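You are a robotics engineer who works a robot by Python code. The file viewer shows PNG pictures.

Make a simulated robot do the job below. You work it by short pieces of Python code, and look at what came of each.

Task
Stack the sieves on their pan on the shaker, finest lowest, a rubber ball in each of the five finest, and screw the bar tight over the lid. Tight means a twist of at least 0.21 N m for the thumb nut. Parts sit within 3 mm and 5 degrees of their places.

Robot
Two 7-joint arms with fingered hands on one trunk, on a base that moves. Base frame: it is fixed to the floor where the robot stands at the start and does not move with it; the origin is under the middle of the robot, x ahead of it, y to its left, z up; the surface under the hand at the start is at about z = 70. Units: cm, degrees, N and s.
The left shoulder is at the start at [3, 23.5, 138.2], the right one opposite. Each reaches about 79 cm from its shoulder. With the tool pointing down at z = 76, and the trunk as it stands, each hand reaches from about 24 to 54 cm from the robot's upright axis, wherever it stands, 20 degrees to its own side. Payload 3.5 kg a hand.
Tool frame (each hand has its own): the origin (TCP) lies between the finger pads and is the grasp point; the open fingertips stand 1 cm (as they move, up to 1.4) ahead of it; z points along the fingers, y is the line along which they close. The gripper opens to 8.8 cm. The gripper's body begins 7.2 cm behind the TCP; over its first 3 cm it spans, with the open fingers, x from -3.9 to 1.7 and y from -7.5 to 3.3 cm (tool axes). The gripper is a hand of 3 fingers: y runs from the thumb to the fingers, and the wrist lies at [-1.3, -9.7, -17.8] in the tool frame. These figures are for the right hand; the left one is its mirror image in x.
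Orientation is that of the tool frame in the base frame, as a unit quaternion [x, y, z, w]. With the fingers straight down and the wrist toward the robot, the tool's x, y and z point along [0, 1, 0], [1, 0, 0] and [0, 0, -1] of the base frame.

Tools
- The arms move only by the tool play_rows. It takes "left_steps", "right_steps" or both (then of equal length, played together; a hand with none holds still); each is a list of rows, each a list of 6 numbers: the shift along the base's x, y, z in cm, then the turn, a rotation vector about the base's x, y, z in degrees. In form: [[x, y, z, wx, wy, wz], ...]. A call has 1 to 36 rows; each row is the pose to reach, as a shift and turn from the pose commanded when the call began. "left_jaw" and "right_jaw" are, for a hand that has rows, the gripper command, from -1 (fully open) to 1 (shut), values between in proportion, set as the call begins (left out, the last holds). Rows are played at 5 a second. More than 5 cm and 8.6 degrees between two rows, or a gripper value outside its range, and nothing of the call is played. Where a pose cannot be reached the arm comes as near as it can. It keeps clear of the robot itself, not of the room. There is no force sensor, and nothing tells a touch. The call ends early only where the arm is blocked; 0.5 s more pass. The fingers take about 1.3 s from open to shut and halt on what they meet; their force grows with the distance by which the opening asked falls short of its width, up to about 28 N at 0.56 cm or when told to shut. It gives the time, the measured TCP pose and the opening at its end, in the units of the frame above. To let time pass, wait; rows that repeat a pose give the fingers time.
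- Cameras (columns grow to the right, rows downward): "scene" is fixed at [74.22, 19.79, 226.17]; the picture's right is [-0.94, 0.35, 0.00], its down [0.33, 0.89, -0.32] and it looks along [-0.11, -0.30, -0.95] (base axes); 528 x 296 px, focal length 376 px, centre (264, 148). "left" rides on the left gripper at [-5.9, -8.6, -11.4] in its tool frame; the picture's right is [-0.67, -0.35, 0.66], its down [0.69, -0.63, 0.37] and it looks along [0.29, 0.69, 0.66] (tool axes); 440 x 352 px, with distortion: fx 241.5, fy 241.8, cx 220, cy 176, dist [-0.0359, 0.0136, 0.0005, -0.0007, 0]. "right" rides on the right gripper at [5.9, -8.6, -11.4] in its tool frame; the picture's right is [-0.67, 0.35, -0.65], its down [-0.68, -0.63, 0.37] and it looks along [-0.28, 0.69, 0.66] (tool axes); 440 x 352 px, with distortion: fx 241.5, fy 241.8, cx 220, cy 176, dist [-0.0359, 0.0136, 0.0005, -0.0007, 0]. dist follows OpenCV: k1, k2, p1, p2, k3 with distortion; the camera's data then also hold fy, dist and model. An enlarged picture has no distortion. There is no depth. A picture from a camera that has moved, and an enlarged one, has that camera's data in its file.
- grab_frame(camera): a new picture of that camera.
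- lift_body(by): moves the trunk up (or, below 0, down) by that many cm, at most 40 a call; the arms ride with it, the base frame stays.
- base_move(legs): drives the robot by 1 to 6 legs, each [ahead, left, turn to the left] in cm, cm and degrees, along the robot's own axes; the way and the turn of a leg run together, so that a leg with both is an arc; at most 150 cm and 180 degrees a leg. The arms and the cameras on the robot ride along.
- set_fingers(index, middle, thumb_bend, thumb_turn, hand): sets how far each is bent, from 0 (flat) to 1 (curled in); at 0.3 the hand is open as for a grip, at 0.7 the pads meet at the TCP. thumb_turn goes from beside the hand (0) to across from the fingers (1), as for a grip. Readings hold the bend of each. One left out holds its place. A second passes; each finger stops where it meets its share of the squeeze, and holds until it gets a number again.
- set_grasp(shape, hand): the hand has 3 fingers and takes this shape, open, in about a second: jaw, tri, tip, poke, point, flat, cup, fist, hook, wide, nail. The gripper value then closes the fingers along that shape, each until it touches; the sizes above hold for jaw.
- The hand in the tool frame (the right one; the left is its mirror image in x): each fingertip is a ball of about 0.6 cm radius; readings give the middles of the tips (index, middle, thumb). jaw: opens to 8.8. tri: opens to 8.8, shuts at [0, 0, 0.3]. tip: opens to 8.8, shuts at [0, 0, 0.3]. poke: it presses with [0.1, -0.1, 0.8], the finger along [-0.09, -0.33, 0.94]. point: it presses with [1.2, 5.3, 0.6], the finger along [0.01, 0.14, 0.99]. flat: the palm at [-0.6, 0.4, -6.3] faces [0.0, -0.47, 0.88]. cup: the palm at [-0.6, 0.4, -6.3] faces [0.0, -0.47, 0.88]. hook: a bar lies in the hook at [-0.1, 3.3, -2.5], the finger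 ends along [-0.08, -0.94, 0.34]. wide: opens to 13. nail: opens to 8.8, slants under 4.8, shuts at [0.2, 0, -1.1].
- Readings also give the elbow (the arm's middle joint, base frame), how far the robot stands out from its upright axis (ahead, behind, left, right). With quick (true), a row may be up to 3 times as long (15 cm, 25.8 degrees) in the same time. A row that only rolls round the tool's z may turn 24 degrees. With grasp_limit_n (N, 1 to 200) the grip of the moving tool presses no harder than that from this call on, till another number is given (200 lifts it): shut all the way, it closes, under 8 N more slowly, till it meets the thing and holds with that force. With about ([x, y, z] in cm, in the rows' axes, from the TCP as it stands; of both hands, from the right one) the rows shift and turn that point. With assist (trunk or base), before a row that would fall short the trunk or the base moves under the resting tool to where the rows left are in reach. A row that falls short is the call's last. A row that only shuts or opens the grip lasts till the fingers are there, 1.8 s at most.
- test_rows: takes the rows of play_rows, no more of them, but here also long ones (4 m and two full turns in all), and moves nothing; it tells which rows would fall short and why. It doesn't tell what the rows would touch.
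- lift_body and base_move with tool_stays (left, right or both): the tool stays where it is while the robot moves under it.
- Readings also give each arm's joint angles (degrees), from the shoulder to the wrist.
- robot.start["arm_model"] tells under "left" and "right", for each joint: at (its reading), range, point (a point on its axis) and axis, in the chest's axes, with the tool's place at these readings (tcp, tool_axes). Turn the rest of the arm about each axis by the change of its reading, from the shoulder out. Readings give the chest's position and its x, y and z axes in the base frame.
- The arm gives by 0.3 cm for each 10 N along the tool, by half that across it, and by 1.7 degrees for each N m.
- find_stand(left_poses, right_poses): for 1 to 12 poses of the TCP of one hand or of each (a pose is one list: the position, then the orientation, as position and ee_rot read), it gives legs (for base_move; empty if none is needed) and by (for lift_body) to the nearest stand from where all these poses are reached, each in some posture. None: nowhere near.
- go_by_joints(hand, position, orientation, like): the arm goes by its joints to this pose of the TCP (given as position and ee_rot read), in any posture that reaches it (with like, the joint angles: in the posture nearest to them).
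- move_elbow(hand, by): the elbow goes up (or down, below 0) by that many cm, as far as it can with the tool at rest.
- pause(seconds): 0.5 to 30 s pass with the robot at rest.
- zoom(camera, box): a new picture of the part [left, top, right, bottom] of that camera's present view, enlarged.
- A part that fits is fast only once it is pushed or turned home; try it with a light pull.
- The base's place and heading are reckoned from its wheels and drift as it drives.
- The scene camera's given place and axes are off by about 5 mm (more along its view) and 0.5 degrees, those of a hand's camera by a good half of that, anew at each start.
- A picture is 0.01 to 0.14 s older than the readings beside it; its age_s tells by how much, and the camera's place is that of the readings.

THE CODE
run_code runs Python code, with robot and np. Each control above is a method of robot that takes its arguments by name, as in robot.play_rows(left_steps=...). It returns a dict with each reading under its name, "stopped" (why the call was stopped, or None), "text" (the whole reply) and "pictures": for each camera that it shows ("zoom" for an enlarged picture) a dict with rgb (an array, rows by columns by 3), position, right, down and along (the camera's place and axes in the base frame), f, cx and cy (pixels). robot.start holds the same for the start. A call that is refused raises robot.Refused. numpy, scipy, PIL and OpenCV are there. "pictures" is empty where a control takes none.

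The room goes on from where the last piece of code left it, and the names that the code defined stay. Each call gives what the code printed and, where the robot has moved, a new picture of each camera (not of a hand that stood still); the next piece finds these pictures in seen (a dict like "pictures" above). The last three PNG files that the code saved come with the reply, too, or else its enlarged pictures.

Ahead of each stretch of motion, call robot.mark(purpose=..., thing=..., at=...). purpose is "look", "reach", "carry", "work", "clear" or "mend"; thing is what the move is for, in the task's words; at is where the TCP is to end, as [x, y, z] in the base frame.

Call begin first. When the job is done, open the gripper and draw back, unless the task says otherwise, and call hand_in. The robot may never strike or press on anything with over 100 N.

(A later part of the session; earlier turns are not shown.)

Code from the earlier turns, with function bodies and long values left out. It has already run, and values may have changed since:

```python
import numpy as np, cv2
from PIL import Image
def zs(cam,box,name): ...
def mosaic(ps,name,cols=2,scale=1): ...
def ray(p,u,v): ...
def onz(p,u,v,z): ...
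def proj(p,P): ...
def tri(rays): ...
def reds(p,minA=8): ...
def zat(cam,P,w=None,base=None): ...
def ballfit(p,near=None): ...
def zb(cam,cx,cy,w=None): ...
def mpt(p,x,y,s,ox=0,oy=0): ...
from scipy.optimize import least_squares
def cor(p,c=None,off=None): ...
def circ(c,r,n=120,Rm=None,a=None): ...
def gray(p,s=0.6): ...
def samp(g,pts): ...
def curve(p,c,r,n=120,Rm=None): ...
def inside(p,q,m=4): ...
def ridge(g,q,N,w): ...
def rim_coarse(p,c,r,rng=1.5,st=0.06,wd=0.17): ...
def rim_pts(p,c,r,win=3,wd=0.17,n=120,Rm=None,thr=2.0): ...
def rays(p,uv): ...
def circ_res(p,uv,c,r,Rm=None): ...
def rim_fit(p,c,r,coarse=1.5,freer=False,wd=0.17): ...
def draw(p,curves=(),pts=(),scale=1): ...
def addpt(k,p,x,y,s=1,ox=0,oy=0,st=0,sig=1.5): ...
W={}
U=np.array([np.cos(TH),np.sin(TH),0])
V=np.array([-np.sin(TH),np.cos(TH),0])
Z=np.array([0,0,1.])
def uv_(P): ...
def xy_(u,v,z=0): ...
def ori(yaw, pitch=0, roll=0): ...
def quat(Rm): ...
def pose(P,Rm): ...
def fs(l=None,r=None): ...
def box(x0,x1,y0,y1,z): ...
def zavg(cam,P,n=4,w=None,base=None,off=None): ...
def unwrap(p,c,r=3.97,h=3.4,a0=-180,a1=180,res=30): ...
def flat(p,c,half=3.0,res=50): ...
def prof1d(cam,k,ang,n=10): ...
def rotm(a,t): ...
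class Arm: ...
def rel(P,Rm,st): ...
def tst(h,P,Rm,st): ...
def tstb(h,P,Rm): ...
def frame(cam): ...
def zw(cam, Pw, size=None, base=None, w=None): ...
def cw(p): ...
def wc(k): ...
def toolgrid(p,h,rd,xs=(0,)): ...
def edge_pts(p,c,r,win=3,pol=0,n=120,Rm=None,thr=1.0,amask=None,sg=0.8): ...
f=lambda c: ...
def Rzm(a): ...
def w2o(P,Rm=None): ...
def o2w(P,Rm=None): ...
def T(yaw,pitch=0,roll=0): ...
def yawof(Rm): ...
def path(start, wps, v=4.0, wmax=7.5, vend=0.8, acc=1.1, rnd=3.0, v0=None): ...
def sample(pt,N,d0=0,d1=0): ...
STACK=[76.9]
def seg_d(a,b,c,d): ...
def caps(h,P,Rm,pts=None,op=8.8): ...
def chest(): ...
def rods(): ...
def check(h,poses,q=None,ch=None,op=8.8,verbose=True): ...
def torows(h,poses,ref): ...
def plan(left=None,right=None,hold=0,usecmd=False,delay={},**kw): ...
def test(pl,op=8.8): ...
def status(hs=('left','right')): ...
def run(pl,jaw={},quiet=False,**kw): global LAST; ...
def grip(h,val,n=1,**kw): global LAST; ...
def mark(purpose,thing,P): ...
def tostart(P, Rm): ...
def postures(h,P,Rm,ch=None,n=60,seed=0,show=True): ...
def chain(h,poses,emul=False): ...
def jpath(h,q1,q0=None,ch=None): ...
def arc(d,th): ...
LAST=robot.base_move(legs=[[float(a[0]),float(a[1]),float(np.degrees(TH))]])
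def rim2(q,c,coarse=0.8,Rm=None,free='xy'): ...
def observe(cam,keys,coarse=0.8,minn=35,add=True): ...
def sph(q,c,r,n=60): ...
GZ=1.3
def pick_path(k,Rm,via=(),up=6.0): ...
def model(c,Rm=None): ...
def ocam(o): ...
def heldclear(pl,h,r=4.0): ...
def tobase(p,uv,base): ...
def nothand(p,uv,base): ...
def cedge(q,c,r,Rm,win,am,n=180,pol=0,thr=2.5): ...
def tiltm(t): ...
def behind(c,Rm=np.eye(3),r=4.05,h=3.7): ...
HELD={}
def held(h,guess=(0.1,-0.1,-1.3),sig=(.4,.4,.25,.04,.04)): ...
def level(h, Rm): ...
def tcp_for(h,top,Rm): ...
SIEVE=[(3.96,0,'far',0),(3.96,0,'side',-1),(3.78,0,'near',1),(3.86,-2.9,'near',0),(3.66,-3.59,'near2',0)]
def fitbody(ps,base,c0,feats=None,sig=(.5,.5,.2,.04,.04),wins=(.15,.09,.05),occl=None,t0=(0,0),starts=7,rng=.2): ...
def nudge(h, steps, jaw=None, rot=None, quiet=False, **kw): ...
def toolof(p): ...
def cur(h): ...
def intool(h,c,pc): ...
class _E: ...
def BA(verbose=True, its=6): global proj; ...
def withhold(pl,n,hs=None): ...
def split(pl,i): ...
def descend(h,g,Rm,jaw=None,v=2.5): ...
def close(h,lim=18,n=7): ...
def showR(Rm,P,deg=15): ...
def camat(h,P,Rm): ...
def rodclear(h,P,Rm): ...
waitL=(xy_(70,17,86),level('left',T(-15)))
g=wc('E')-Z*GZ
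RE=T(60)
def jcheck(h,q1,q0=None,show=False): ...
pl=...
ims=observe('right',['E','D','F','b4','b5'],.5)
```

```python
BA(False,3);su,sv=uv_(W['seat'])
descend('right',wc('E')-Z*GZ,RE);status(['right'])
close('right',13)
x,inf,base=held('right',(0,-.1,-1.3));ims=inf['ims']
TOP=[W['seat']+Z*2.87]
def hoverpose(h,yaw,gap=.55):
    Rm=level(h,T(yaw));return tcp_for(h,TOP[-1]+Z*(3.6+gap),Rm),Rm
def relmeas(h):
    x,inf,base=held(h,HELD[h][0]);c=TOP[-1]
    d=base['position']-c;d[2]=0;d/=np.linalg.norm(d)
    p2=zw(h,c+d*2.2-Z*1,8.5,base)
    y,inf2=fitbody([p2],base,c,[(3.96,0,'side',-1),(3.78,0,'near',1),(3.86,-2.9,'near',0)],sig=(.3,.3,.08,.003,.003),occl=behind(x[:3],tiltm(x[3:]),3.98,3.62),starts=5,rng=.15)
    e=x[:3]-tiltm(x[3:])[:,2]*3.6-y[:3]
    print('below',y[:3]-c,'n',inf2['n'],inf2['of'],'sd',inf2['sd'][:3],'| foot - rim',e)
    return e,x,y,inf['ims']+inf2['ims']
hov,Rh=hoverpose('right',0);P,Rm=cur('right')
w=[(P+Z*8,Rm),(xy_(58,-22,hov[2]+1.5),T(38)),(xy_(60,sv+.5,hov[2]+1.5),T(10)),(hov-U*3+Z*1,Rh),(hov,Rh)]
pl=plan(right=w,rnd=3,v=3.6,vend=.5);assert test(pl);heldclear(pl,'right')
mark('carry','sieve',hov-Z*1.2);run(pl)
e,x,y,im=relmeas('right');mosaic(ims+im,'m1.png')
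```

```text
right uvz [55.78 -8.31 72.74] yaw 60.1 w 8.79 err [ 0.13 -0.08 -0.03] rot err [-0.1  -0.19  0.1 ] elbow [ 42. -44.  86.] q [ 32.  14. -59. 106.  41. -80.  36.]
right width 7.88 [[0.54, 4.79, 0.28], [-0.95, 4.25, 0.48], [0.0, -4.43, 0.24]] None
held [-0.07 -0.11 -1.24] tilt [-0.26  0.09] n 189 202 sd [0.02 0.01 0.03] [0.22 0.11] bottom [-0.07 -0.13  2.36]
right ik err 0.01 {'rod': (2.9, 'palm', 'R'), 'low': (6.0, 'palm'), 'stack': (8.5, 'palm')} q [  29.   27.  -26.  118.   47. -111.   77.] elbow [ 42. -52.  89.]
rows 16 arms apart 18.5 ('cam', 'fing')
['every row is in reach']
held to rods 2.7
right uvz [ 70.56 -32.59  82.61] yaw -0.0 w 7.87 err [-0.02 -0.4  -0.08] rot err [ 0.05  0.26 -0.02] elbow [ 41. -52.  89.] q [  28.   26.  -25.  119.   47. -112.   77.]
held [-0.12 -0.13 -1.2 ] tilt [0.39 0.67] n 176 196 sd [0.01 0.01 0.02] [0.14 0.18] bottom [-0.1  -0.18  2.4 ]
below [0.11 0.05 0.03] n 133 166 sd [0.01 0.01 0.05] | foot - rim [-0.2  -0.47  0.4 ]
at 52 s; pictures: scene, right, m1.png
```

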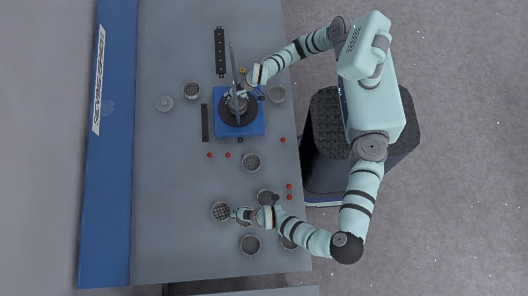

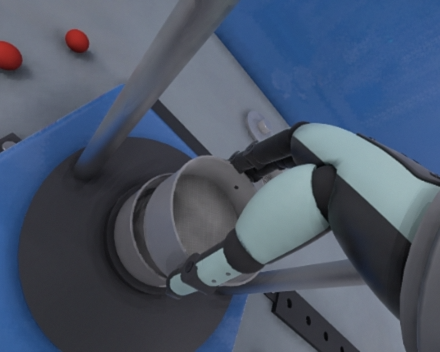

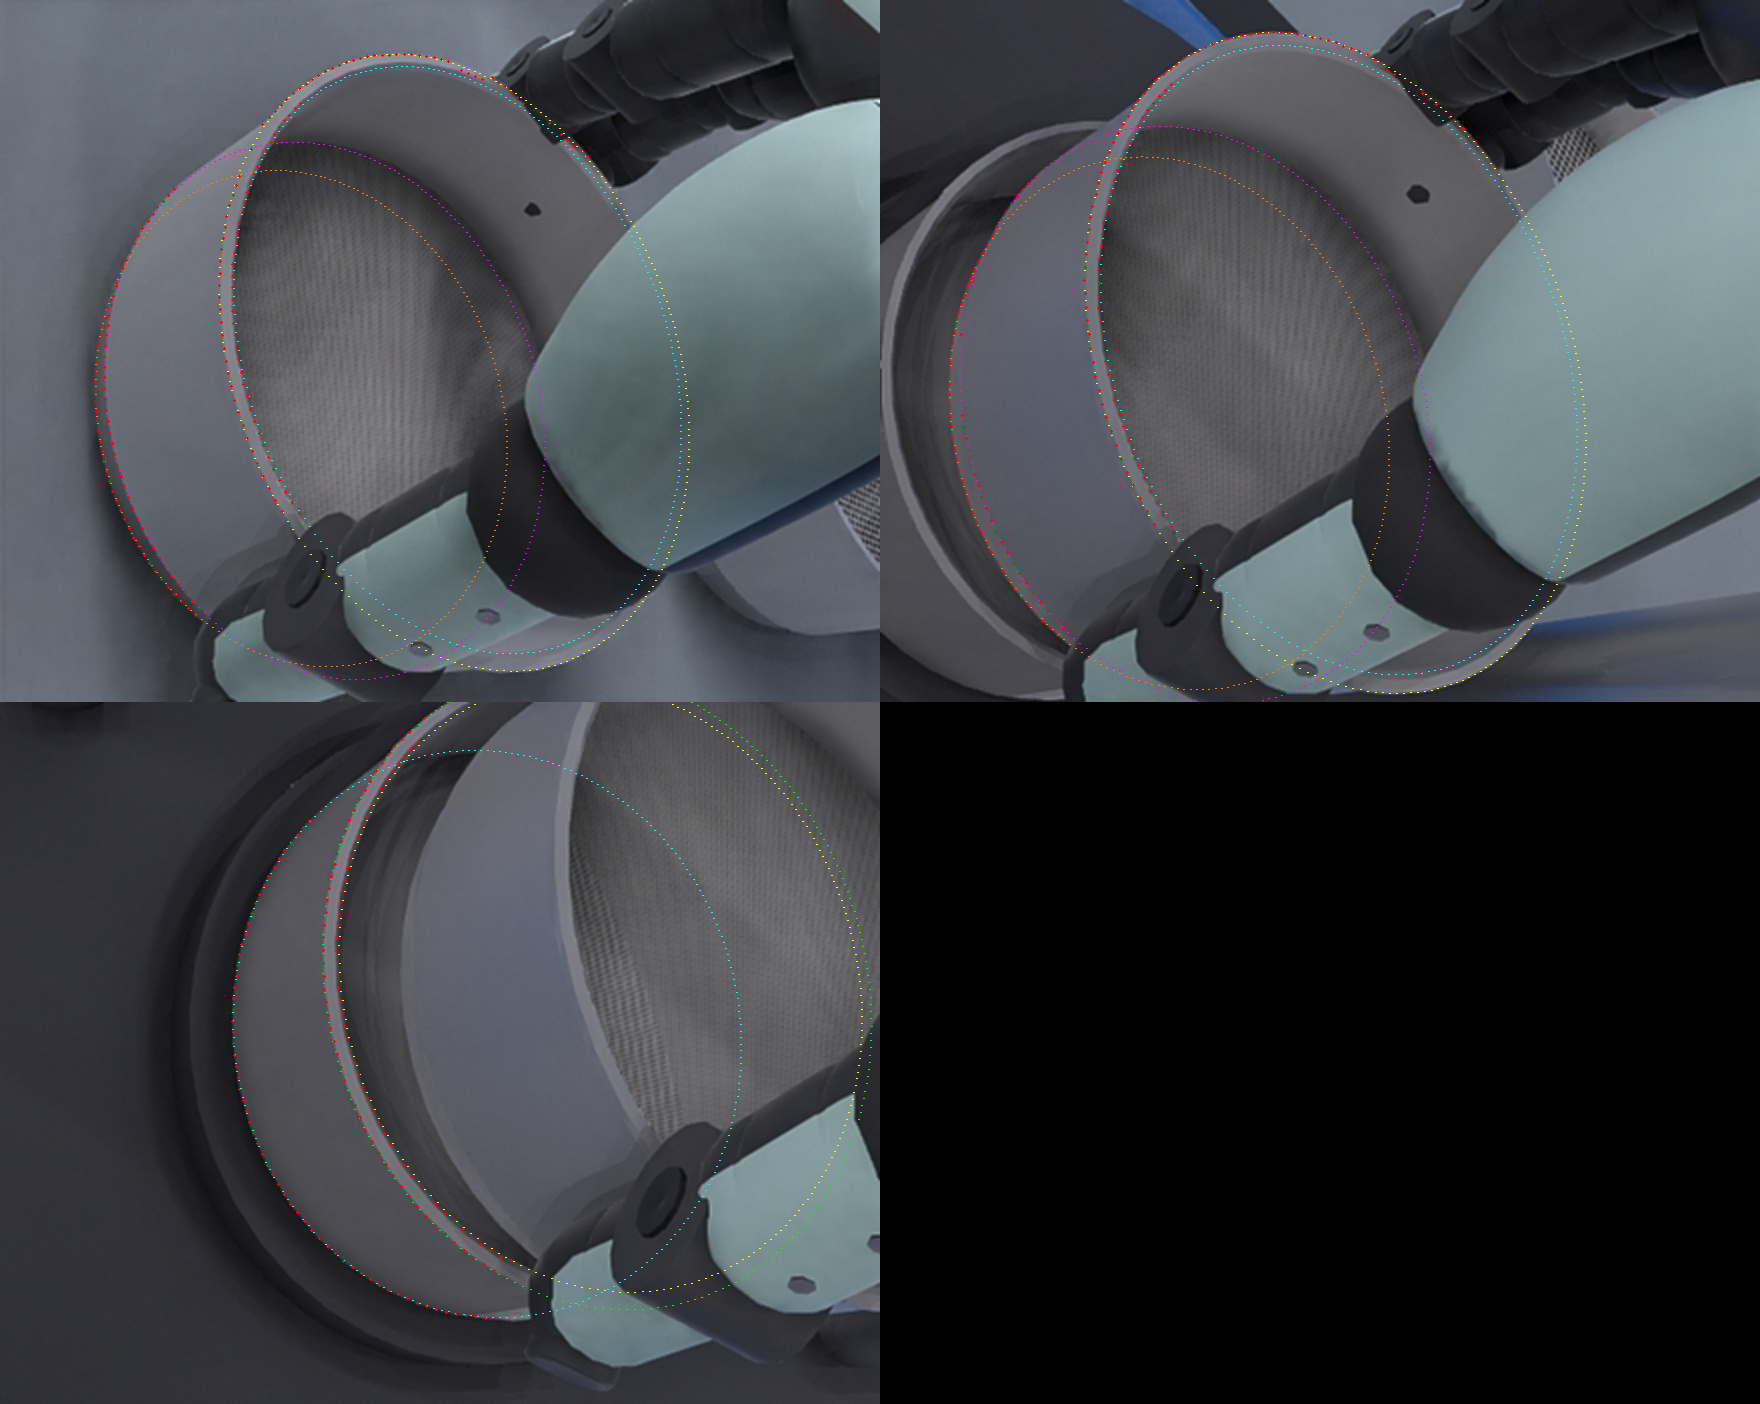

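```python
def seatit(h,e,x,depth=.72):
    l=np.r_[-e[:2],0];dz=e[2]+depth
    tl=np.degrees(x[3:]);rot=None if np.linalg.norm(tl)<.8 else np.r_[-tl,0]
    if rot is not None: l=l-np.cross(np.radians(rot),-Z*2.4)
    steps=([l*.6,l] if np.linalg.norm(l)>.2 else [l])+[l-Z*dz*f for f in (.25,.55,.85,1)]
    nudge(h,steps,rot=rot)
    x2,inf,base=held(h,HELD[h][0]);c=TOP[-1];d=base['position']-c;d[2]=0;d/=np.linalg.norm(d)
    p2=zw(h,c+d*2.2-Z*.5,8.5,base)
    y,inf2=fitbody([p2],base,c,[(3.96,0,'near',0),(3.86,-2.9,'near',0)],sig=(.3,.3,.05,.003,.003),occl=behind(x2[:3],tiltm(x2[3:]),3.9,2.6),starts=5,rng=.15)
    print('top - below',x2[:3]-y[:3],inf2['n'],inf2['of'],'abs',x2[:3]-c);return x2,y,inf['ims']+inf2['ims']
x2,y,im=seatit('right',e,x);mosaic(im,'m1.png')
```

```text
right uvz [ 70.68 -32.08  81.92] yaw 0.0 w 7.82 err [ 0.02 -0.42  0.35] rot err [ 0.16 -0.06  0.  ] elbow [ 41. -52.  88.] q [  28.   26.  -26.  117.   46. -110.   77.]
held [-0.21 -0.17 -1.21] tilt [ 4.29 -0.35] n 175 208 sd [0.01 0.01 0.02] [0.15 0.18] bottom [ 0.05 -0.24  2.38]
top - below [-0.04 -0.13  3.33] 90 100 abs [ 0.13 -0.07  3.35]
at 53 s; pictures: scene, right, m1.png
```

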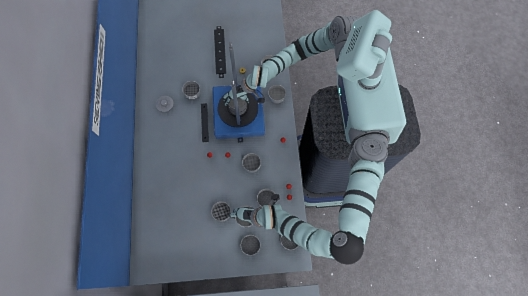

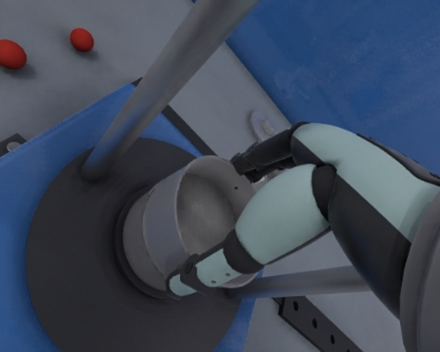

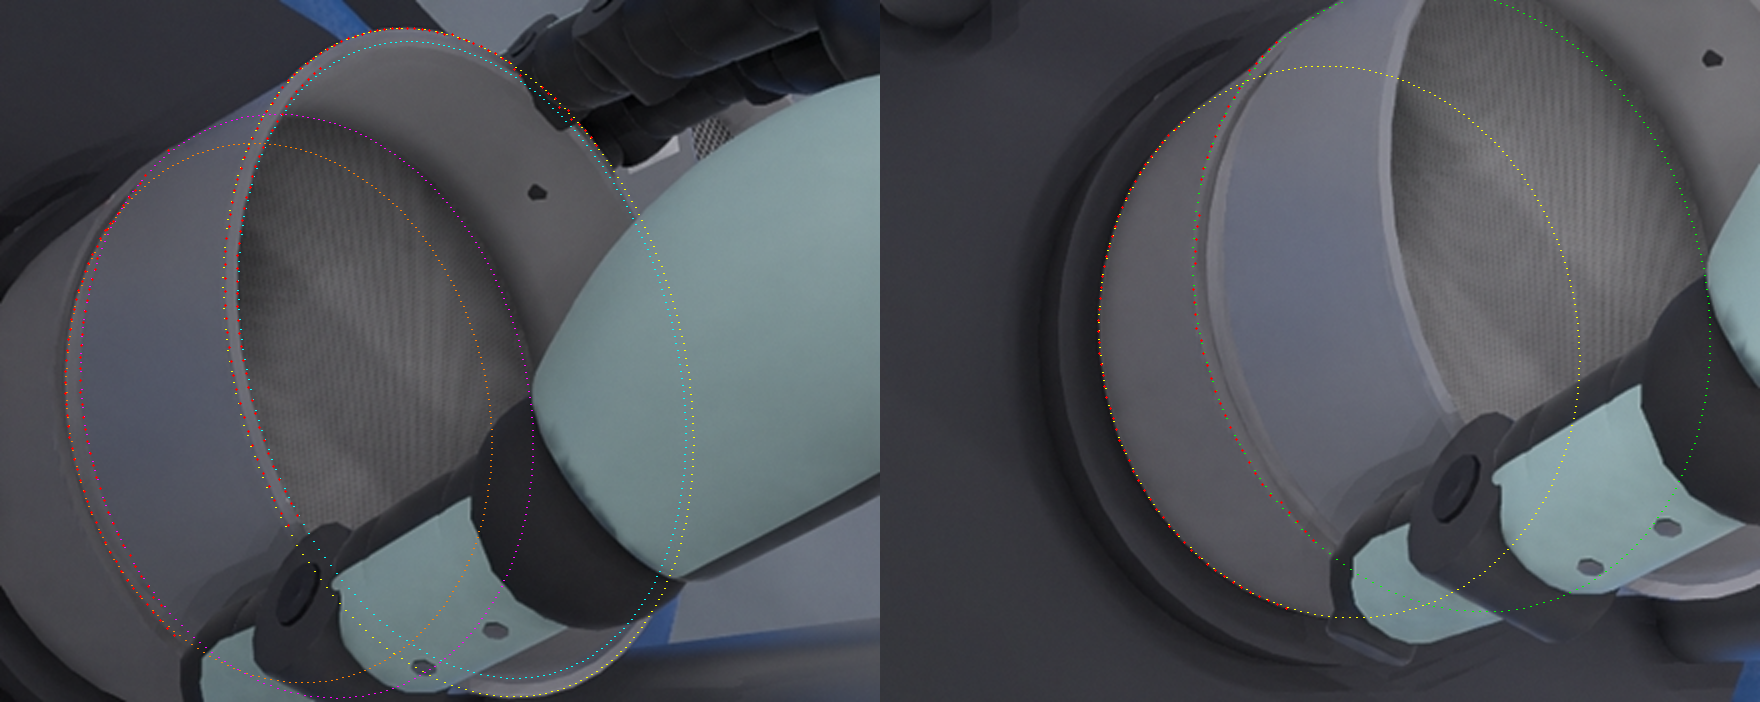

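```python
mark('mend','sieve',cur('right')[0]-Z*.4)
l=np.array([.03,-.19,0])
nudge('right',[Z*.35+l*.3,Z*.4+l,Z*.2+l,l,l])
def seated(h):
    x2,inf,base=held(h,HELD[h][0],sig=(.4,.4,.25,.06,.06));c=TOP[-1];d=base['position']-c;d[2]=0;d/=np.linalg.norm(d)
    p2=zw(h,c+d*2.2-Z*.5,8.5,base)
    y,inf2=fitbody([p2],base,c,[(3.96,0,'near',0),(3.86,-2.9,'near',0)],sig=(.3,.3,.05,.003,.003),occl=behind(x2[:3],tiltm(x2[3:]),3.9,2.6),starts=5,rng=.15)
    print('top - below',x2[:3]-y[:3],'foot',x2[:3]-tiltm(x2[3:])[:,2]*3.6-y[:3],inf2['n'],inf2['of'],'abs',x2[:3]-c);return x2,y,inf['ims']+inf2['ims']
x2,y,im=seated('right');mosaic(im,'m1.png')
```

```text
right uvz [ 70.48 -32.05  81.63] yaw 0.0 w 7.82 err [-0.19 -0.15  0.07] rot err [ 0.01 -0.17  0.05] elbow [ 41. -52.  88.] q [  28.   27.  -27.  117.   45. -109.   77.]
held [-0.13 -0.16 -1.2 ] tilt [0.46 0.72] n 184 200 sd [0.01 0.01 0.03] [0.16 0.2 ] bottom [-0.12 -0.24  2.4 ]
top - below [0.   0.   3.02] foot [-0.04  0.03 -0.58] 94 101 abs [-0.02  0.09  3.06]
at 55 s; pictures: scene, m1.png
```

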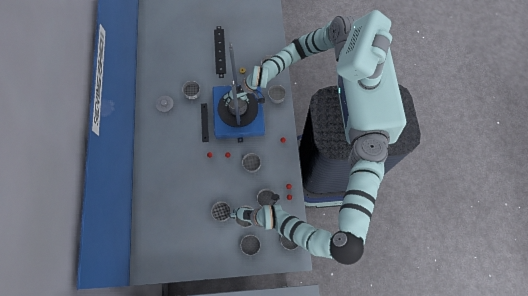

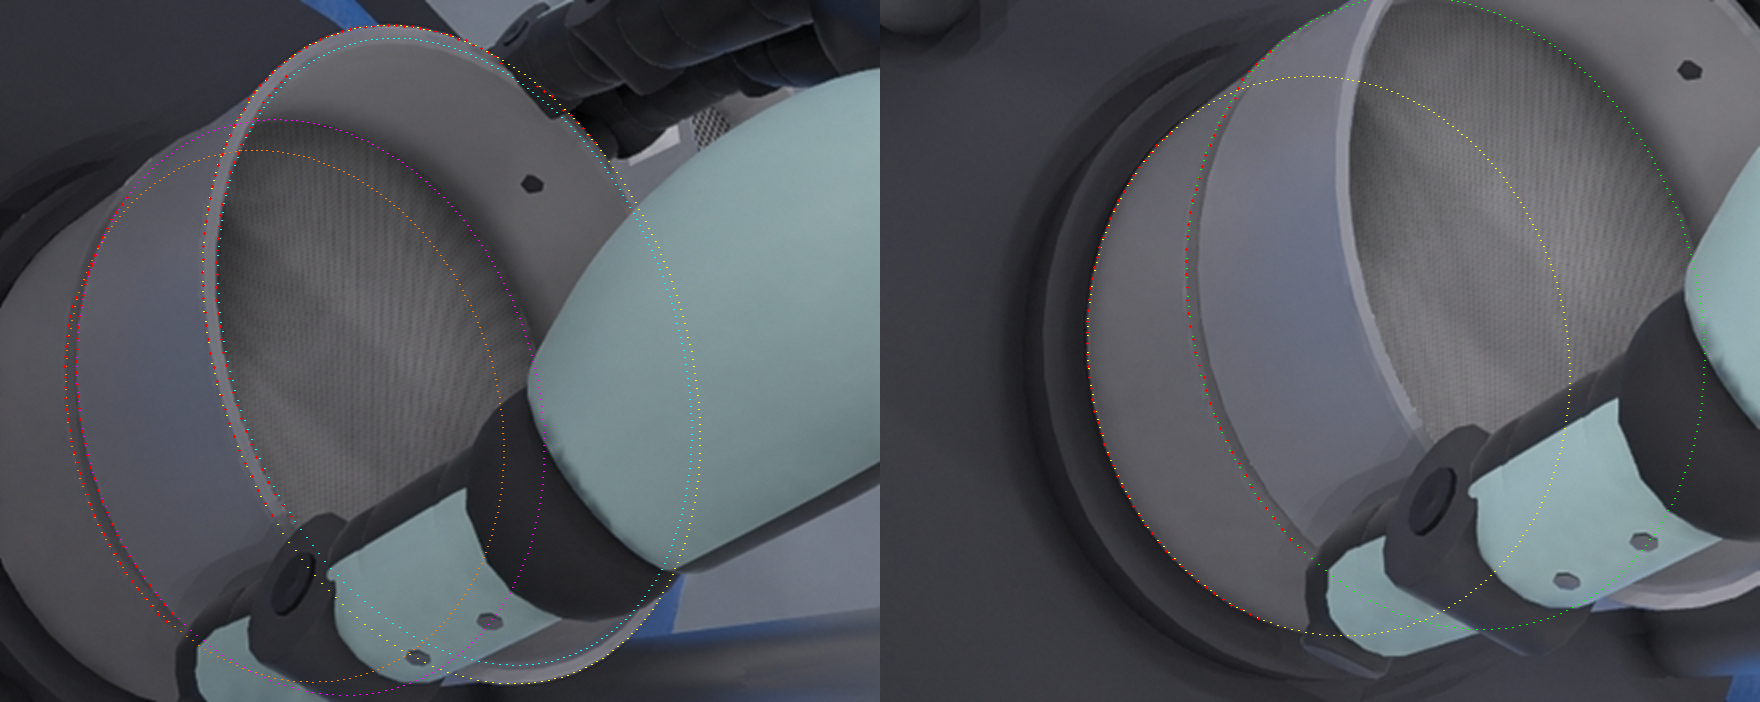

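```python
TOP.append(TOP[-1]+Z*2.95);STACK[0]=TOP[-1][2]
def ballpose(k,Rm,h): return W[k]-Rm@[-.1 if h=='right' else .1,0,.62]
def toplook(h):
    base=frame(h);c=TOP[-1];p=zw(h,c-Z,11,base)
    x,inf=fitbody([p],base,c,SIEVE[:3],sig=(.4,.4,.3,.03,.03),starts=3);print('top',x[:3]-c,x[2],'tilt',np.degrees(x[3:]),inf['n'],inf['of']);return inf['ims']
Rb=T(65,0,13);gb=ballpose('b1',Rb,'right');P,Rm=cur('right')
w=[(P+Z*4.2,Rm),(xy_(59.5,sv,P[2]+5),T(10)),(gb+Z*9+U*2-V*3,T(55,0,10)),(gb+Z*4.5,Rb)]
pl=withhold(plan(right=w,rnd=3,v=3.6),3);assert test(pl)
print(chain('right',w+[(gb,Rb)]))
mark('clear','sieve',w[1][0]);a,b=split(pl,10);run(a,jaw={'right':-1},quiet=True);print(LAST['right_width'],LAST['right_fingertips'],LAST['right_bend'])
ims=toplook('right')
mark('reach','rubber ball',gb);run(b,jaw={'right':-.15});print(LAST['right_fingertips'])
observe('right',['b1'],add=False);mosaic(ims,'m1.png',cols=1)
```

```text
right ik err 0.45 {'rod': (3.0, 'palm', 'R'), 'low': (5.4, 'upper'), 'stack': (4.5, 'palm')} q [  -2.  -16.  -16.  121.   62. -125.   -0.] elbow [ 25. -32.  85.]
rows 18 arms apart 27.8 ('cam', 'fing')
['every row is in reach']
['every row is in reach']
8.79 [[0.48, 4.88, 0.16], [-0.88, 5.06, 0.37], [0.03, -4.98, 0.06]] [0.3, 0.3, 0.3, 0.97]
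Traceback (most recent call last):
  File "code59", line 12, in <module>
    ims=toplook('right')
  File "code59", line 6, in toplook
    x,inf=fitbody([p],base,c,SIEVE[:3],sig=(.4,.4,.3,.03,.03),starts=3);print('top',x[:3]-c,x[2],'tilt',np.degrees(x[3:]),inf['n'],inf['of']);return inf['ims']
          ~~~~~~~^^^^^^^^^^^^^^^^^^^^^^^^^^^^^^^^^^^^^^^^^^^^^^^^^^^^^^
  File "code39", line 29, in fitbody
    sc_,x,r,s,E_=best
    ^^^^^^^^^^^^
TypeError: cannot unpack non-iterable NoneType object
at 58 s; pictures: scene, right, 737_zoom.png
```

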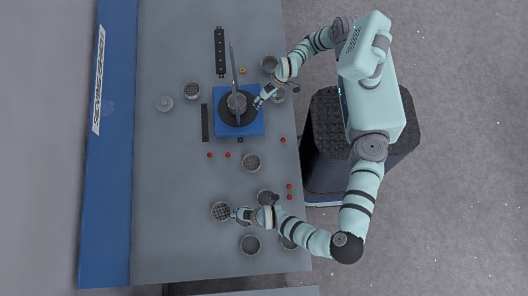

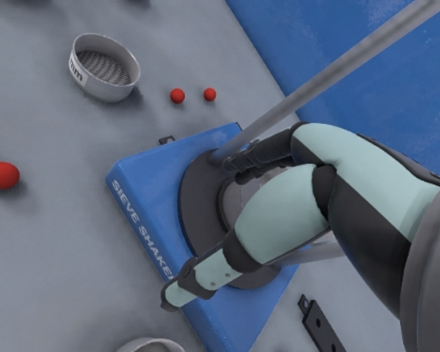

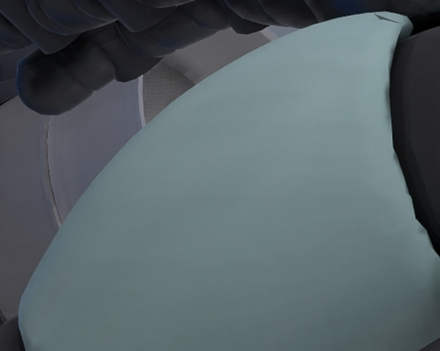

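```python
status(['right'])
def toplook(h='scene'):
    base=frame(h);c=TOP[-1];p=zw(h,c-Z,11,base)
    try: x,inf=fitbody([p],base,c,SIEVE[:3],sig=(.4,.4,.02 if h=='scene' else .3,.03,.03),starts=3)
    except TypeError: return []
    print('top',x[:3]-c,x[2],'tilt',np.degrees(x[3:]),inf['n'],inf['of']);return inf['ims']
mosaic(toplook(),'m1.png',cols=1)
RB=T(40);Rb4=T(75,0,8)
seq=[(gb+Z*9+U*3-V*3,T(55,0,10)),(gb+Z*4.5,Rb),(gb,Rb),(gb+Z*12+U*4,T(45)),(xy_(62,sv,86),T(10)),(TOP[-1],T(0)),(xy_(60,sv-2,87),T(10)),(wc('B')+Z*5,RB),(wc('B')-Z*GZ,RB),(wc('B')+Z*12,RB),(TOP[-1]+Z*2,T(0)),(xy_(59,sv,90),T(20)),(W['b4']+Z*8,Rb4),(W['b4'],Rb4)]
print(chain('right',seq))
q=LAST['right_joint angles'];st_=cur('right')
for s_ in seq:
    q,_=check('right',sample(path(st_,[s_]),6),q=q);st_=s_
```

```text
right uvz [ 58.09 -29.1   85.26] yaw 21.5 w 8.79 err [0.08 0.02 0.03] rot err [-0.15 -0.04 -0.24] elbow [ 36. -54.  87.] q [  18.   30.  -28.  142.   60. -119.   71.]
top [ 0.07 -0.13  0.  ] 82.72600902295173 tilt [-0.71 -0.01] 233 233
['right hand would fall short: row 10, 11, 12 (row 10: joint 4 at its end (1 is at the shoulder); short by 4.3 cm and 0.0 degrees; another posture of the arm reaches the last pose; with assist the robot looks for a place from which the rows are in reach)']
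right ik err 0.02 {'rod': (5.3, 'fing', 'L'), 'low': (7.9, 'upper'), 'stack': (10.0, 'palm')} q [ 22.  28. -37. 130.  69. -96.  37.] elbow [ 38. -53.  87.]
right ik err 0.03 {'rod': (10.4, 'palm', 'L'), 'low': (6.8, 'upper'), 'stack': (12.2, 'flange')} q [ 20.  25. -42. 122.  68. -88.  24.] elbow [ 37. -51.  86.]
right ik err 0.02 {'rod': (12.3, 'wrist', 'L'), 'low': (3.4, 'palm'), 'stack': (10.6, 'wrist')} q [ 16.  24. -43. 115.  64. -81.  15.] elbow [ 35. -51.  86.]
right ik err 0.0 {'rod': (11.5, 'palm', 'L'), 'low': (4.9, 'palm'), 'stack': (11.6, 'wrist')} q [  24.   15.  -41.  133.   55. -116.   54.] elbow [ 39. -46.  86.]
right ik err 0.02 {'rod': (2.9, 'fing', 'L'), 'low': (6.0, 'upper'), 'stack': (9.3, 'palm')} q [  17.   21.  -19.  137.   56. -127.   70.] elbow [ 36. -50.  86.]
right ik err 0.02 {'rod': (2.8, 'palm', 'R'), 'low': (6.4, 'upper'), 'stack': (5.6, 'palm')} q [  26.   20.  -20.  118.   44. -114.   70.] elbow [ 40. -49.  87.]
right ik err 0.54 {'rod': (2.6, 'palm', 'R'), 'low': (5.0, 'upper'), 'stack': (6.1, 'palm')} q [  11.  -14.    0.  141.   42. -135.   34.] elbow [ 31. -33.  84.]
right ik err 1.1 {'rod': (5.8, 'fing', 'R'), 'low': (3.8, 'upper'), 'stack': (10.3, 'palm')} q [ -13.   20.    2.  140.   70. -100.    6.] elbow [ 19. -51.  86.]
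right ik err 0.03 {'rod': (11.6, 'fing', 'R'), 'low': (4.4, 'palm'), 'stack': (11.2, 'palm')} q [-16.  15.  -0. 130.  62. -87.  -9.] elbow [ 17. -49.  86.]
right ik err 2.88 {'rod': (11.6, 'fing', 'R'), 'low': (6.0, 'palm'), 'stack': (11.2, 'palm')} q [ -3.  50.  -0. 141.  86. -90.  24.] elbow [ 26. -64.  94.]
right ik err 2.24 {'rod': (2.2, 'palm', 'R'), 'low': (4.7, 'upper'), 'stack': (7.6, 'palm')} q [  24.    5.  -10.  119.   39. -120.   58.] elbow [ 39. -42.  85.]
right ik err 1.64 {'rod': (2.9, 'palm', 'R'), 'low': (4.6, 'upper'), 'stack': (8.2, 'palm')} q [  19.  -12.    0.  141.   68. -160.   52.] elbow [ 35. -34.  85.]
right ik err 0.74 {'rod': (4.9, 'fing', 'L'), 'low': (5.3, 'upper'), 'stack': (13.4, 'palm')} q [  24.  -20.  -43.   92.   47. -101.   14.] elbow [ 36. -28.  87.]
right ik err 0.03 {'rod': (19.4, 'fore', 'L'), 'low': (3.0, 'palm'), 'stack': (21.1, 'fore')} q [ 23. -16. -46.  81.  43. -82.   4.] elbow [ 36. -30.  86.]
at 58 s; pictures: scene, m1.png
```

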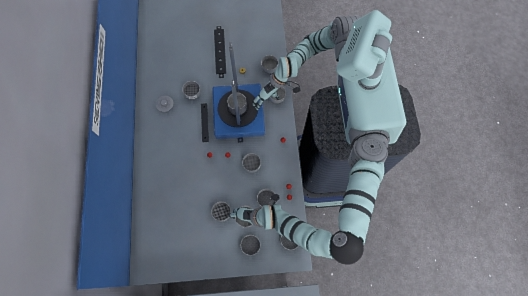

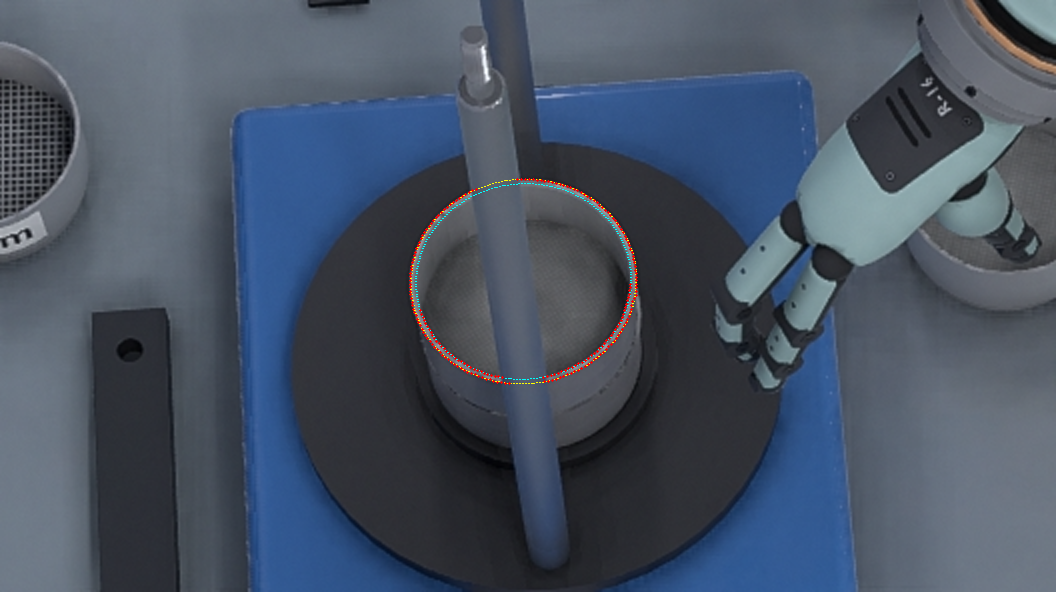

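```python
pl=plan(right=[(gb+Z*9+U*3-V*3,T(55,0,10)),(gb+Z*4.5,Rb)],rnd=3,v=3.6,v0=1.5);assert test(pl)
mark('reach','rubber ball',gb);run(pl,jaw={'right':-.15});print(LAST['right_fingertips'])
def ballat(h,k):
    c=W[k];p=zw(h,c,5);q=cw(p)
    cc,a=ballfit(p,proj(q,c)[0]);im=p['rgb'].astype(float)
    m=((im[...,0]-im[...,1]>22)&(im[...,0]>im[...,1]*1.35)&(im[...,0]>im[...,2]*1.35)).astype(np.uint8)
    n,l=cv2.connectedComponents(m);cs_=max(cv2.findContours((l==l[int(cc[1]),int(cc[0])]).astype(np.uint8),cv2.RETR_EXTERNAL,cv2.CHAIN_APPROX_NONE)[0],key=len)[:,0]+.5
    d=rays(q,cs_);d/=np.linalg.norm(d,axis=1)[:,None]
    f=lambda x:np.linalg.norm(np.cross(np.r_[x,c[2]]-q['position'],d),axis=1)-1.19
    s=least_squares(f,onz(q,*cc,c[2])[:2],loss='cauchy',f_scale=.02)
    print(k,s.x-c[:2],'inl',(np.abs(s.fun)<.04).mean().round(2));return np.r_[s.x,c[2]]
cb=ballat('right','b1')
```

```text
right ik err 0.01 {'rod': (5.3, 'fing', 'L'), 'low': (6.8, 'upper'), 'stack': (9.9, 'palm')} q [ 20.  25. -42. 122.  68. -88.  24.] elbow [ 37. -51.  86.]
rows 9 arms apart 27.8 ('cam', 'fing')
['every row is in reach']
right uvz [ 51.85 -17.17  76.53] yaw 65.2 w 5.08 err [ 0.06  0.08 -0.21] rot err [0.03 0.34 0.15] elbow [ 37. -51.  86.] q [ 20.  24. -42. 122.  68. -89.  24.]
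[[0.53, 3.27, 0.3], [-0.89, 3.14, 0.25], [0.06, -3.2, 0.16]]
b1 [ 0.1  -0.17] inl 0.69
at 60 s; pictures: scene, right, 752_zoom.png
```

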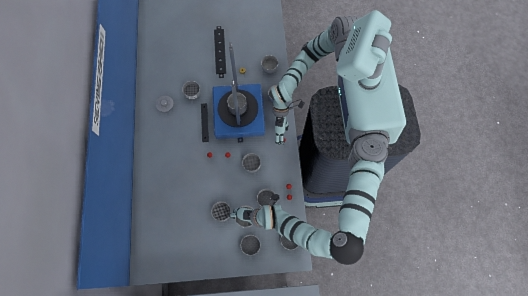

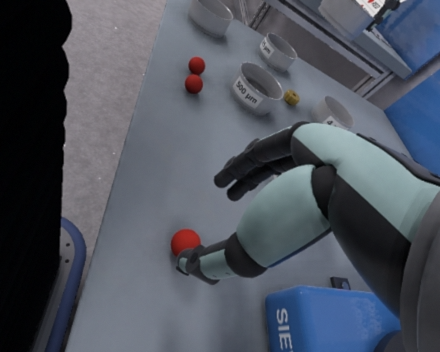

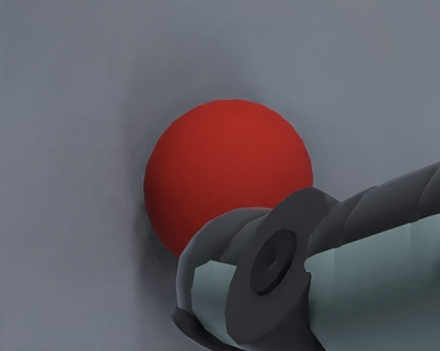

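```python
def ballpose(c,Rm,h): return np.array(c)-Rm@[-.1 if h=='right' else .1,0,.22]
descend('right',ballpose((cb+W['b1'])/2,Rb,'right'),Rb);status(['right'])
close('right',8,7)
def ballinhand(h):
    P,Rm=cur(h);p=zw(h,P,5);q=cw(p)
    Image.fromarray(draw(q,[sph(q,P+Rm@[-.1 if h=='right' else .1,0,.22],1.2)],scale=1.5)).save('m1.png')
ballinhand('right')
```

```text
right uvz [ 51.8  -17.33  71.89] yaw 65.2 w 5.08 err [-0.01 -0.04  0.04] rot err [-0.05  0.07  0.16] elbow [ 35. -51.  85.] q [ 16.  24. -44. 115.  64. -80.  15.]
right width 1.51 [[0.6, 1.23, 0.39], [-0.87, 1.44, 0.36], [0.06, -1.71, 0.33]] None
at 64 s; pictures: scene, right, m1.png
```

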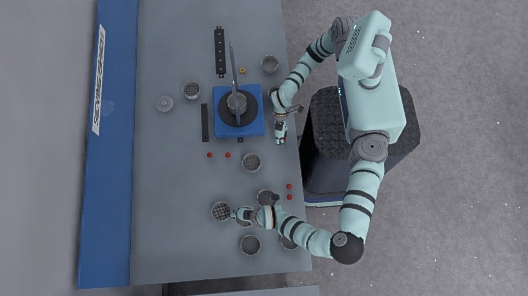

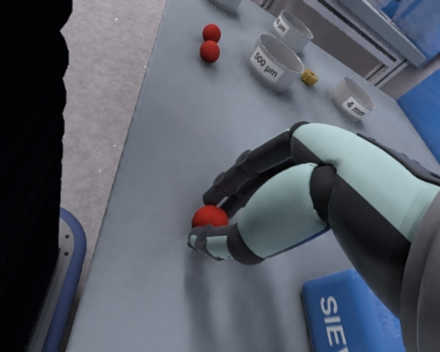

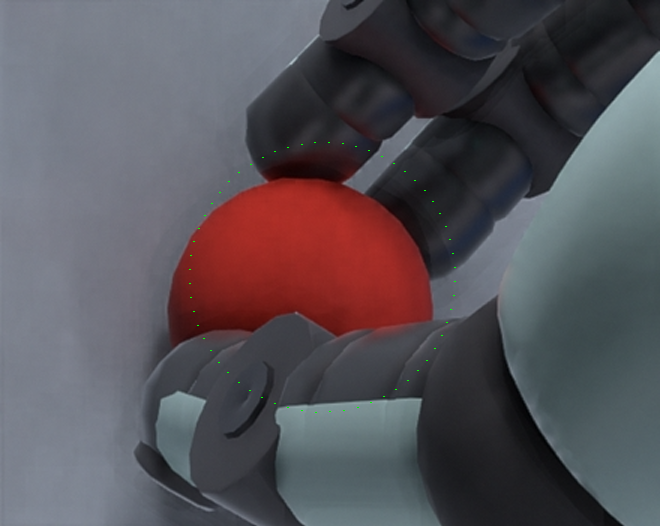

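```python
def balltarget(h,yaw):
    Rm=T(yaw);c=TOP[-1]-Z*(2.75-1.2-.25)-Rm[:,1]*.25;return ballpose(c,Rm,h),Rm
gt,Rt=balltarget('right',5);P,Rm=cur('right');zt_=TOP[-1][2]
w=[(P+Z*6,Rm),(xy_(59,-26,zt_+2.6),T(35,0,3)),(xy_(64,sv,zt_+3.2),T(12)),(gt+Z*4.6,Rt),(gt,Rt)]
pl=plan(right=w,rnd=2,v=3.4,vend=.6);assert test(pl,op=2.5)
mark('carry','rubber ball',gt);run(pl);ballinhand('right')
```

```text
right ik err 0.01 {'rod': (2.9, 'palm', 'R'), 'low': (4.7, 'palm'), 'stack': (4.5, 'palm')} q [  28.   29.  -27.  117.   48. -106.   71.] elbow [ 41. -53.  89.]
rows 15 arms apart 28.8 ('cam', 'fing')
['every row is in reach']
right uvz [ 70.07 -32.25  81.89] yaw 4.9 w 1.62 err [-0.05 -0.06  0.24] rot err [-0.21 -0.07 -0.13] elbow [ 41. -53.  89.] q [  28.   29.  -27.  118.   48. -107.   72.]
at 68 s; pictures: scene, right, m1.png
```

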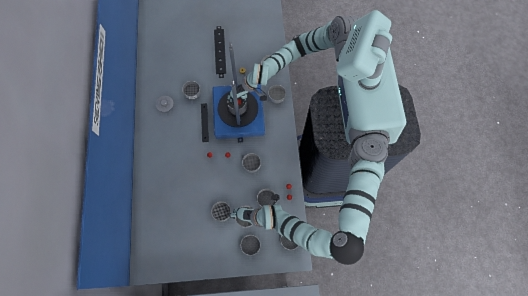

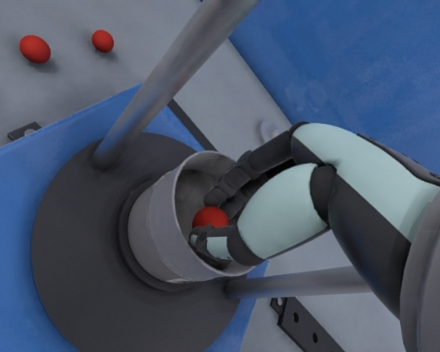

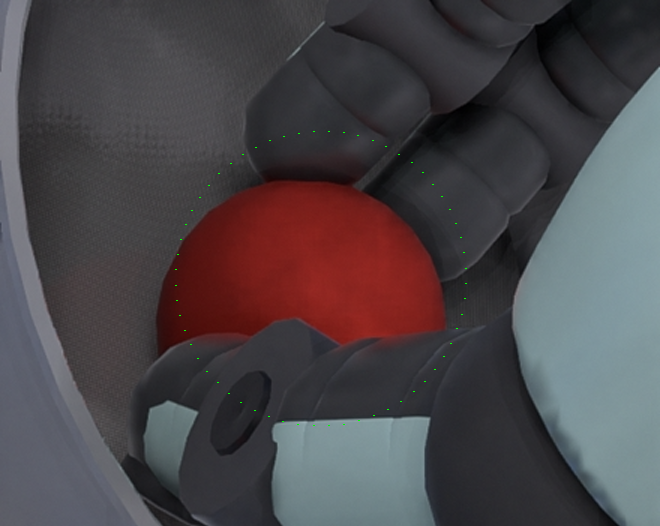

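```python
mark('clear','rubber ball',cur('right')[0]+Z*4.5)
nudge('right',[-Z*.15,-Z*.2,-Z*.2,-Z*.2,-Z*.2],jaw=.3);print(LAST['right_fingertips'])
P,Rm=cur('right');g=wc('B')-Z*GZ;RB=T(45)
w=[(P+Z*4.3,Rm),(xy_(62,sv-2,P[2]+4.3),T(22)),(xy_(57,-39.5,83),T(42)),(g+Z*6,RB),(g+Z*4.5,RB)]
pl=plan(right=w,rnd=2.2,v=3.4);assert test(pl);print(chain('right',w+[(g,RB)]))
a,b=split(pl,5);run(a,quiet=True)
ims=[cv2.resize(zw('right',TOP[-1]-Z,11)['rgb'],None,fx=1.5,fy=1.5)]
mark('reach','sieve',g);run(b,jaw={'right':-1});print(LAST['right_fingertips'])
ims+=observe('right',['B'],.4)+toplook();mosaic(ims,'m1.png')
```

```text
right uvz [ 70.03 -32.12  81.59] yaw 4.7 w 2.99 err [-0.05  0.08  0.15] rot err [-0.1   0.01 -0.27] elbow [ 41. -53.  89.] q [  28.   29.  -27.  118.   48. -106.   72.]
[[0.48, 2.12, 0.35], [-0.93, 1.99, 0.29], [0.04, -2.1, 0.18]]
right ik err 0.03 {'rod': (2.8, 'palm', 'R'), 'low': (8.9, 'palm'), 'stack': (6.1, 'palm')} q [-11.  44. -10. 136.  66. -75.   9.] elbow [ 22. -61.  92.]
rows 11 arms apart 35.4 ('cam', 'cam')
['every row is in reach']
['every row is in reach']
right uvz [ 52.4  -39.43  77.2 ] yaw 45.1 w 8.25 err [ 0.03 -0.18 -0.08] rot err [0.18 0.12 0.08] elbow [ 21. -61.  92.] q [-12.  43. -10. 136.  67. -76.   8.]
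[[0.43, 4.88, 0.27], [-0.94, 4.97, 0.28], [-0.07, -5.0, 0.1]]
right B [ 0.03 -0.02] 73 0.3
top [-0.12 -0.04  0.  ] 82.72635946649719 tilt [-0.69 -0.07] 234 234
at 72 s; pictures: scene, right
```

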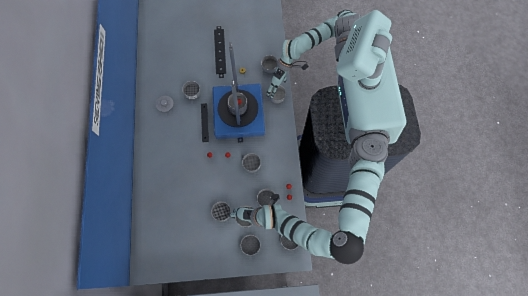

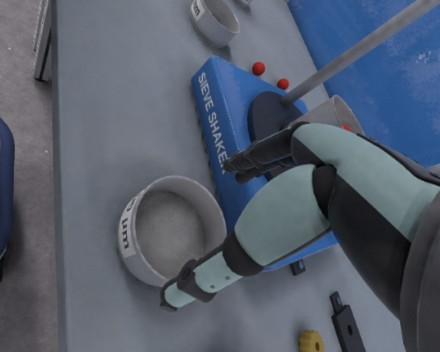

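```python
_mos=mosaic
def mosaic(ps,name,cols=2,scale=1,maxw=1700):
    ims_=[p['rgb'] if isinstance(p,dict) else p for p in ps]
    if not ims_: return
    w=max(i.shape[1] for i in ims_)*min(cols,len(ims_))*scale
    _mos(ims_,name,min(cols,len(ims_)),scale*min(1,maxw/w))
descend('right',g,RB);status(['right'])
close('right',13)
x,inf,base=held('right',(-.05,-.1,-1.3))
mosaic(inf['ims']+[ims[-1]],'m1.png')
hov,Rh=hoverpose('right',5,.4);P,Rm=cur('right')
w=[(P+Z*6.5+U*.7,Rm),(xy_(58,-39.5,hov[2]-1.5),T(44)),(xy_(62,-34.5,hov[2]+1.2),T(28)),(hov-U*3+Z*1,T(12)),(hov,Rh)]
pl=plan(right=w,rnd=2.2,v=3.4,vend=.5);ok=test(pl);heldclear(pl,'right')
print([(np.round(np.r_[uv_(P),P[2]],1).tolist()) for P,_ in pl[0]['right']])
```

```text
right uvz [ 52.39 -39.21  72.74] yaw 44.9 w 8.25 err [ 0.08  0.04 -0.04] rot err [ 0.15 -0.37 -0.08] elbow [ 20. -59.  91.] q [-13.  38. -12. 129.  62. -70.  -0.]
right width 7.55 [[0.54, 4.49, 0.43], [-0.94, 4.12, 0.27], [0.01, -4.5, 0.14]] None
held [-0.13 -0.38 -1.29] tilt [-0.2  -0.14] n 178 195 sd [0.01 0.01 0.02] [0.21 0.11] bottom [-0.14 -0.42  2.31]
right ik err 0.01 {'rod': (2.9, 'palm', 'R'), 'low': (6.0, 'palm'), 'stack': (8.3, 'palm')} q [  33.   31.  -26.  120.   55. -113.   77.] elbow [ 44. -53.  91.]
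rows 12 arms apart 35.6 ('cam', 'cam')
['every row is in reach']
held to rods 2.6
[[52.5, -39.1, 74.4], [52.8, -39.1, 76.9], [53.8, -39.2, 79.8], [56.0, -39.3, 82.1], [58.2, -38.9, 84.0], [60.0, -36.9, 85.3], [61.9, -34.9, 86.4], [64.3, -33.5, 86.6], [66.6, -32.6, 86.5], [68.6, -32.2, 86.1], [70.0, -32.1, 85.7], [70.7, -32.1, 85.4]]
at 76 s; pictures: scene, right, m1.png
```

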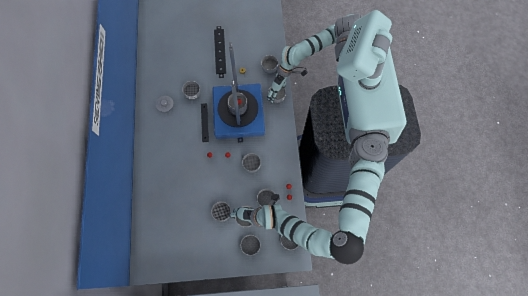

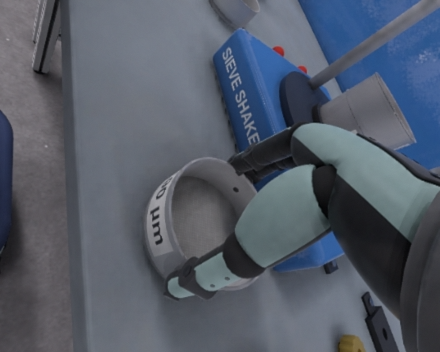

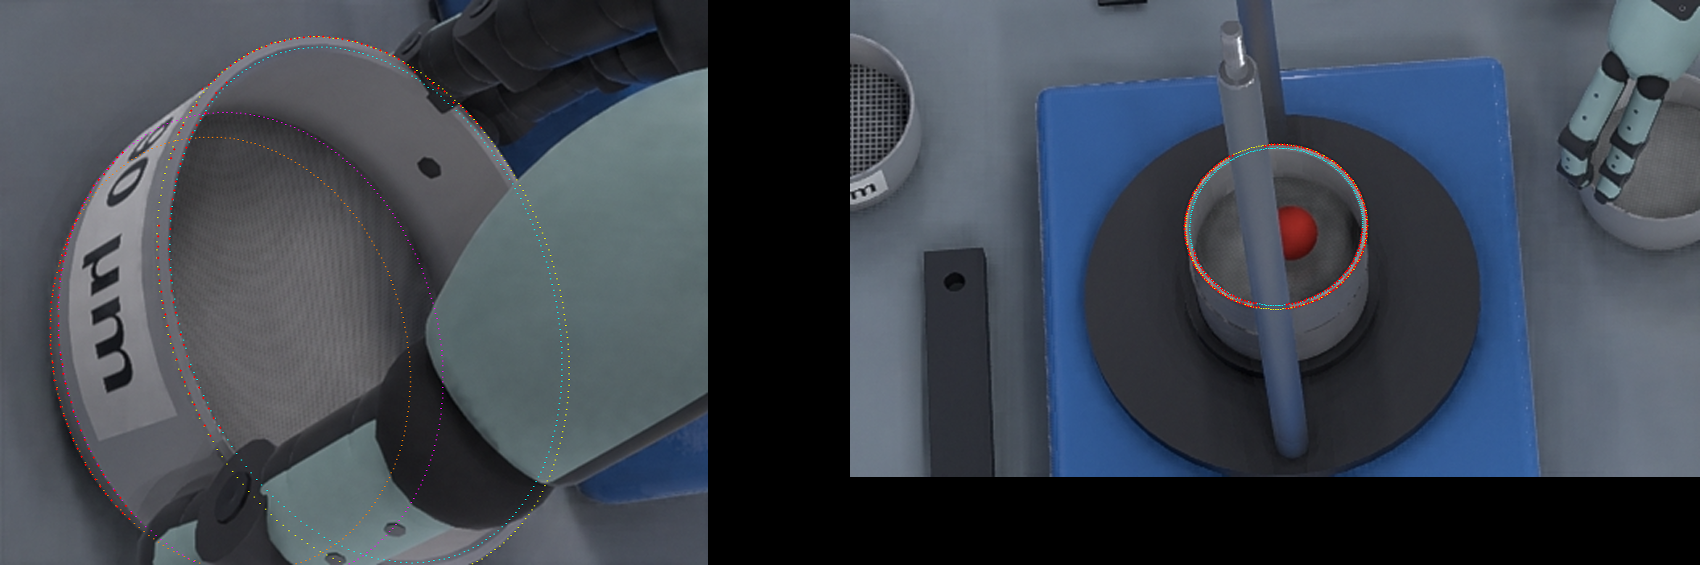

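```python
mark('carry','sieve',hov-Z*1.1);run(pl)
def align(h,tol=.075):
    for i in range(4):
        e,x,y,im=relmeas(h);tl=np.degrees(x[3:])
        if np.linalg.norm(e[:2])<=tol and np.linalg.norm(tl)<1.6: break
        assert np.linalg.norm(e[:2])<1.0
        l=np.r_[-e[:2],min(0,.25-e[2]) if i==0 and np.linalg.norm(tl)<1.5 else 0];rot=None if np.linalg.norm(tl)<.9 else np.r_[-tl,0]
        if rot is not None: l=l-np.cross(np.radians(rot),-Z*2.4)
        nudge(h,[l*.7,l] if rot is None else [l*.7,l,l],rot=rot,quiet=True)
    return e,x,y,im
e,x,y,im=align('right');mosaic(im,'m1.png')
```

```text
right uvz [ 70.63 -32.34  85.21] yaw 4.9 w 7.46 err [-0.17 -0.21 -0.23] rot err [-0.01  0.65 -0.08] elbow [ 43. -53.  90.] q [  32.   31.  -26.  120.   56. -114.   77.]
held [-0.21 -0.36 -1.23] tilt [1.44 1.26] n 170 201 sd [0.01 0.01 0.02] [0.15 0.18] bottom [-0.14 -0.44  2.37]
below [-0.14  0.02 -0.03] n 122 140 sd [0.02 0.01 0.05] | foot - rim [-0.08 -0.21  0.15]
held [-0.21 -0.39 -1.24] tilt [-0.15 -0.73] n 158 200 sd [0.01 0.01 0.02] [0.15 0.17] bottom [-0.13 -0.45  2.36]
below [-0.08  0.07  0.03] n 127 150 sd [0.02 0.02 0.05] | foot - rim [-0.02 -0.02  0.26]
at 79 s; pictures: scene, right, m1.png
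```

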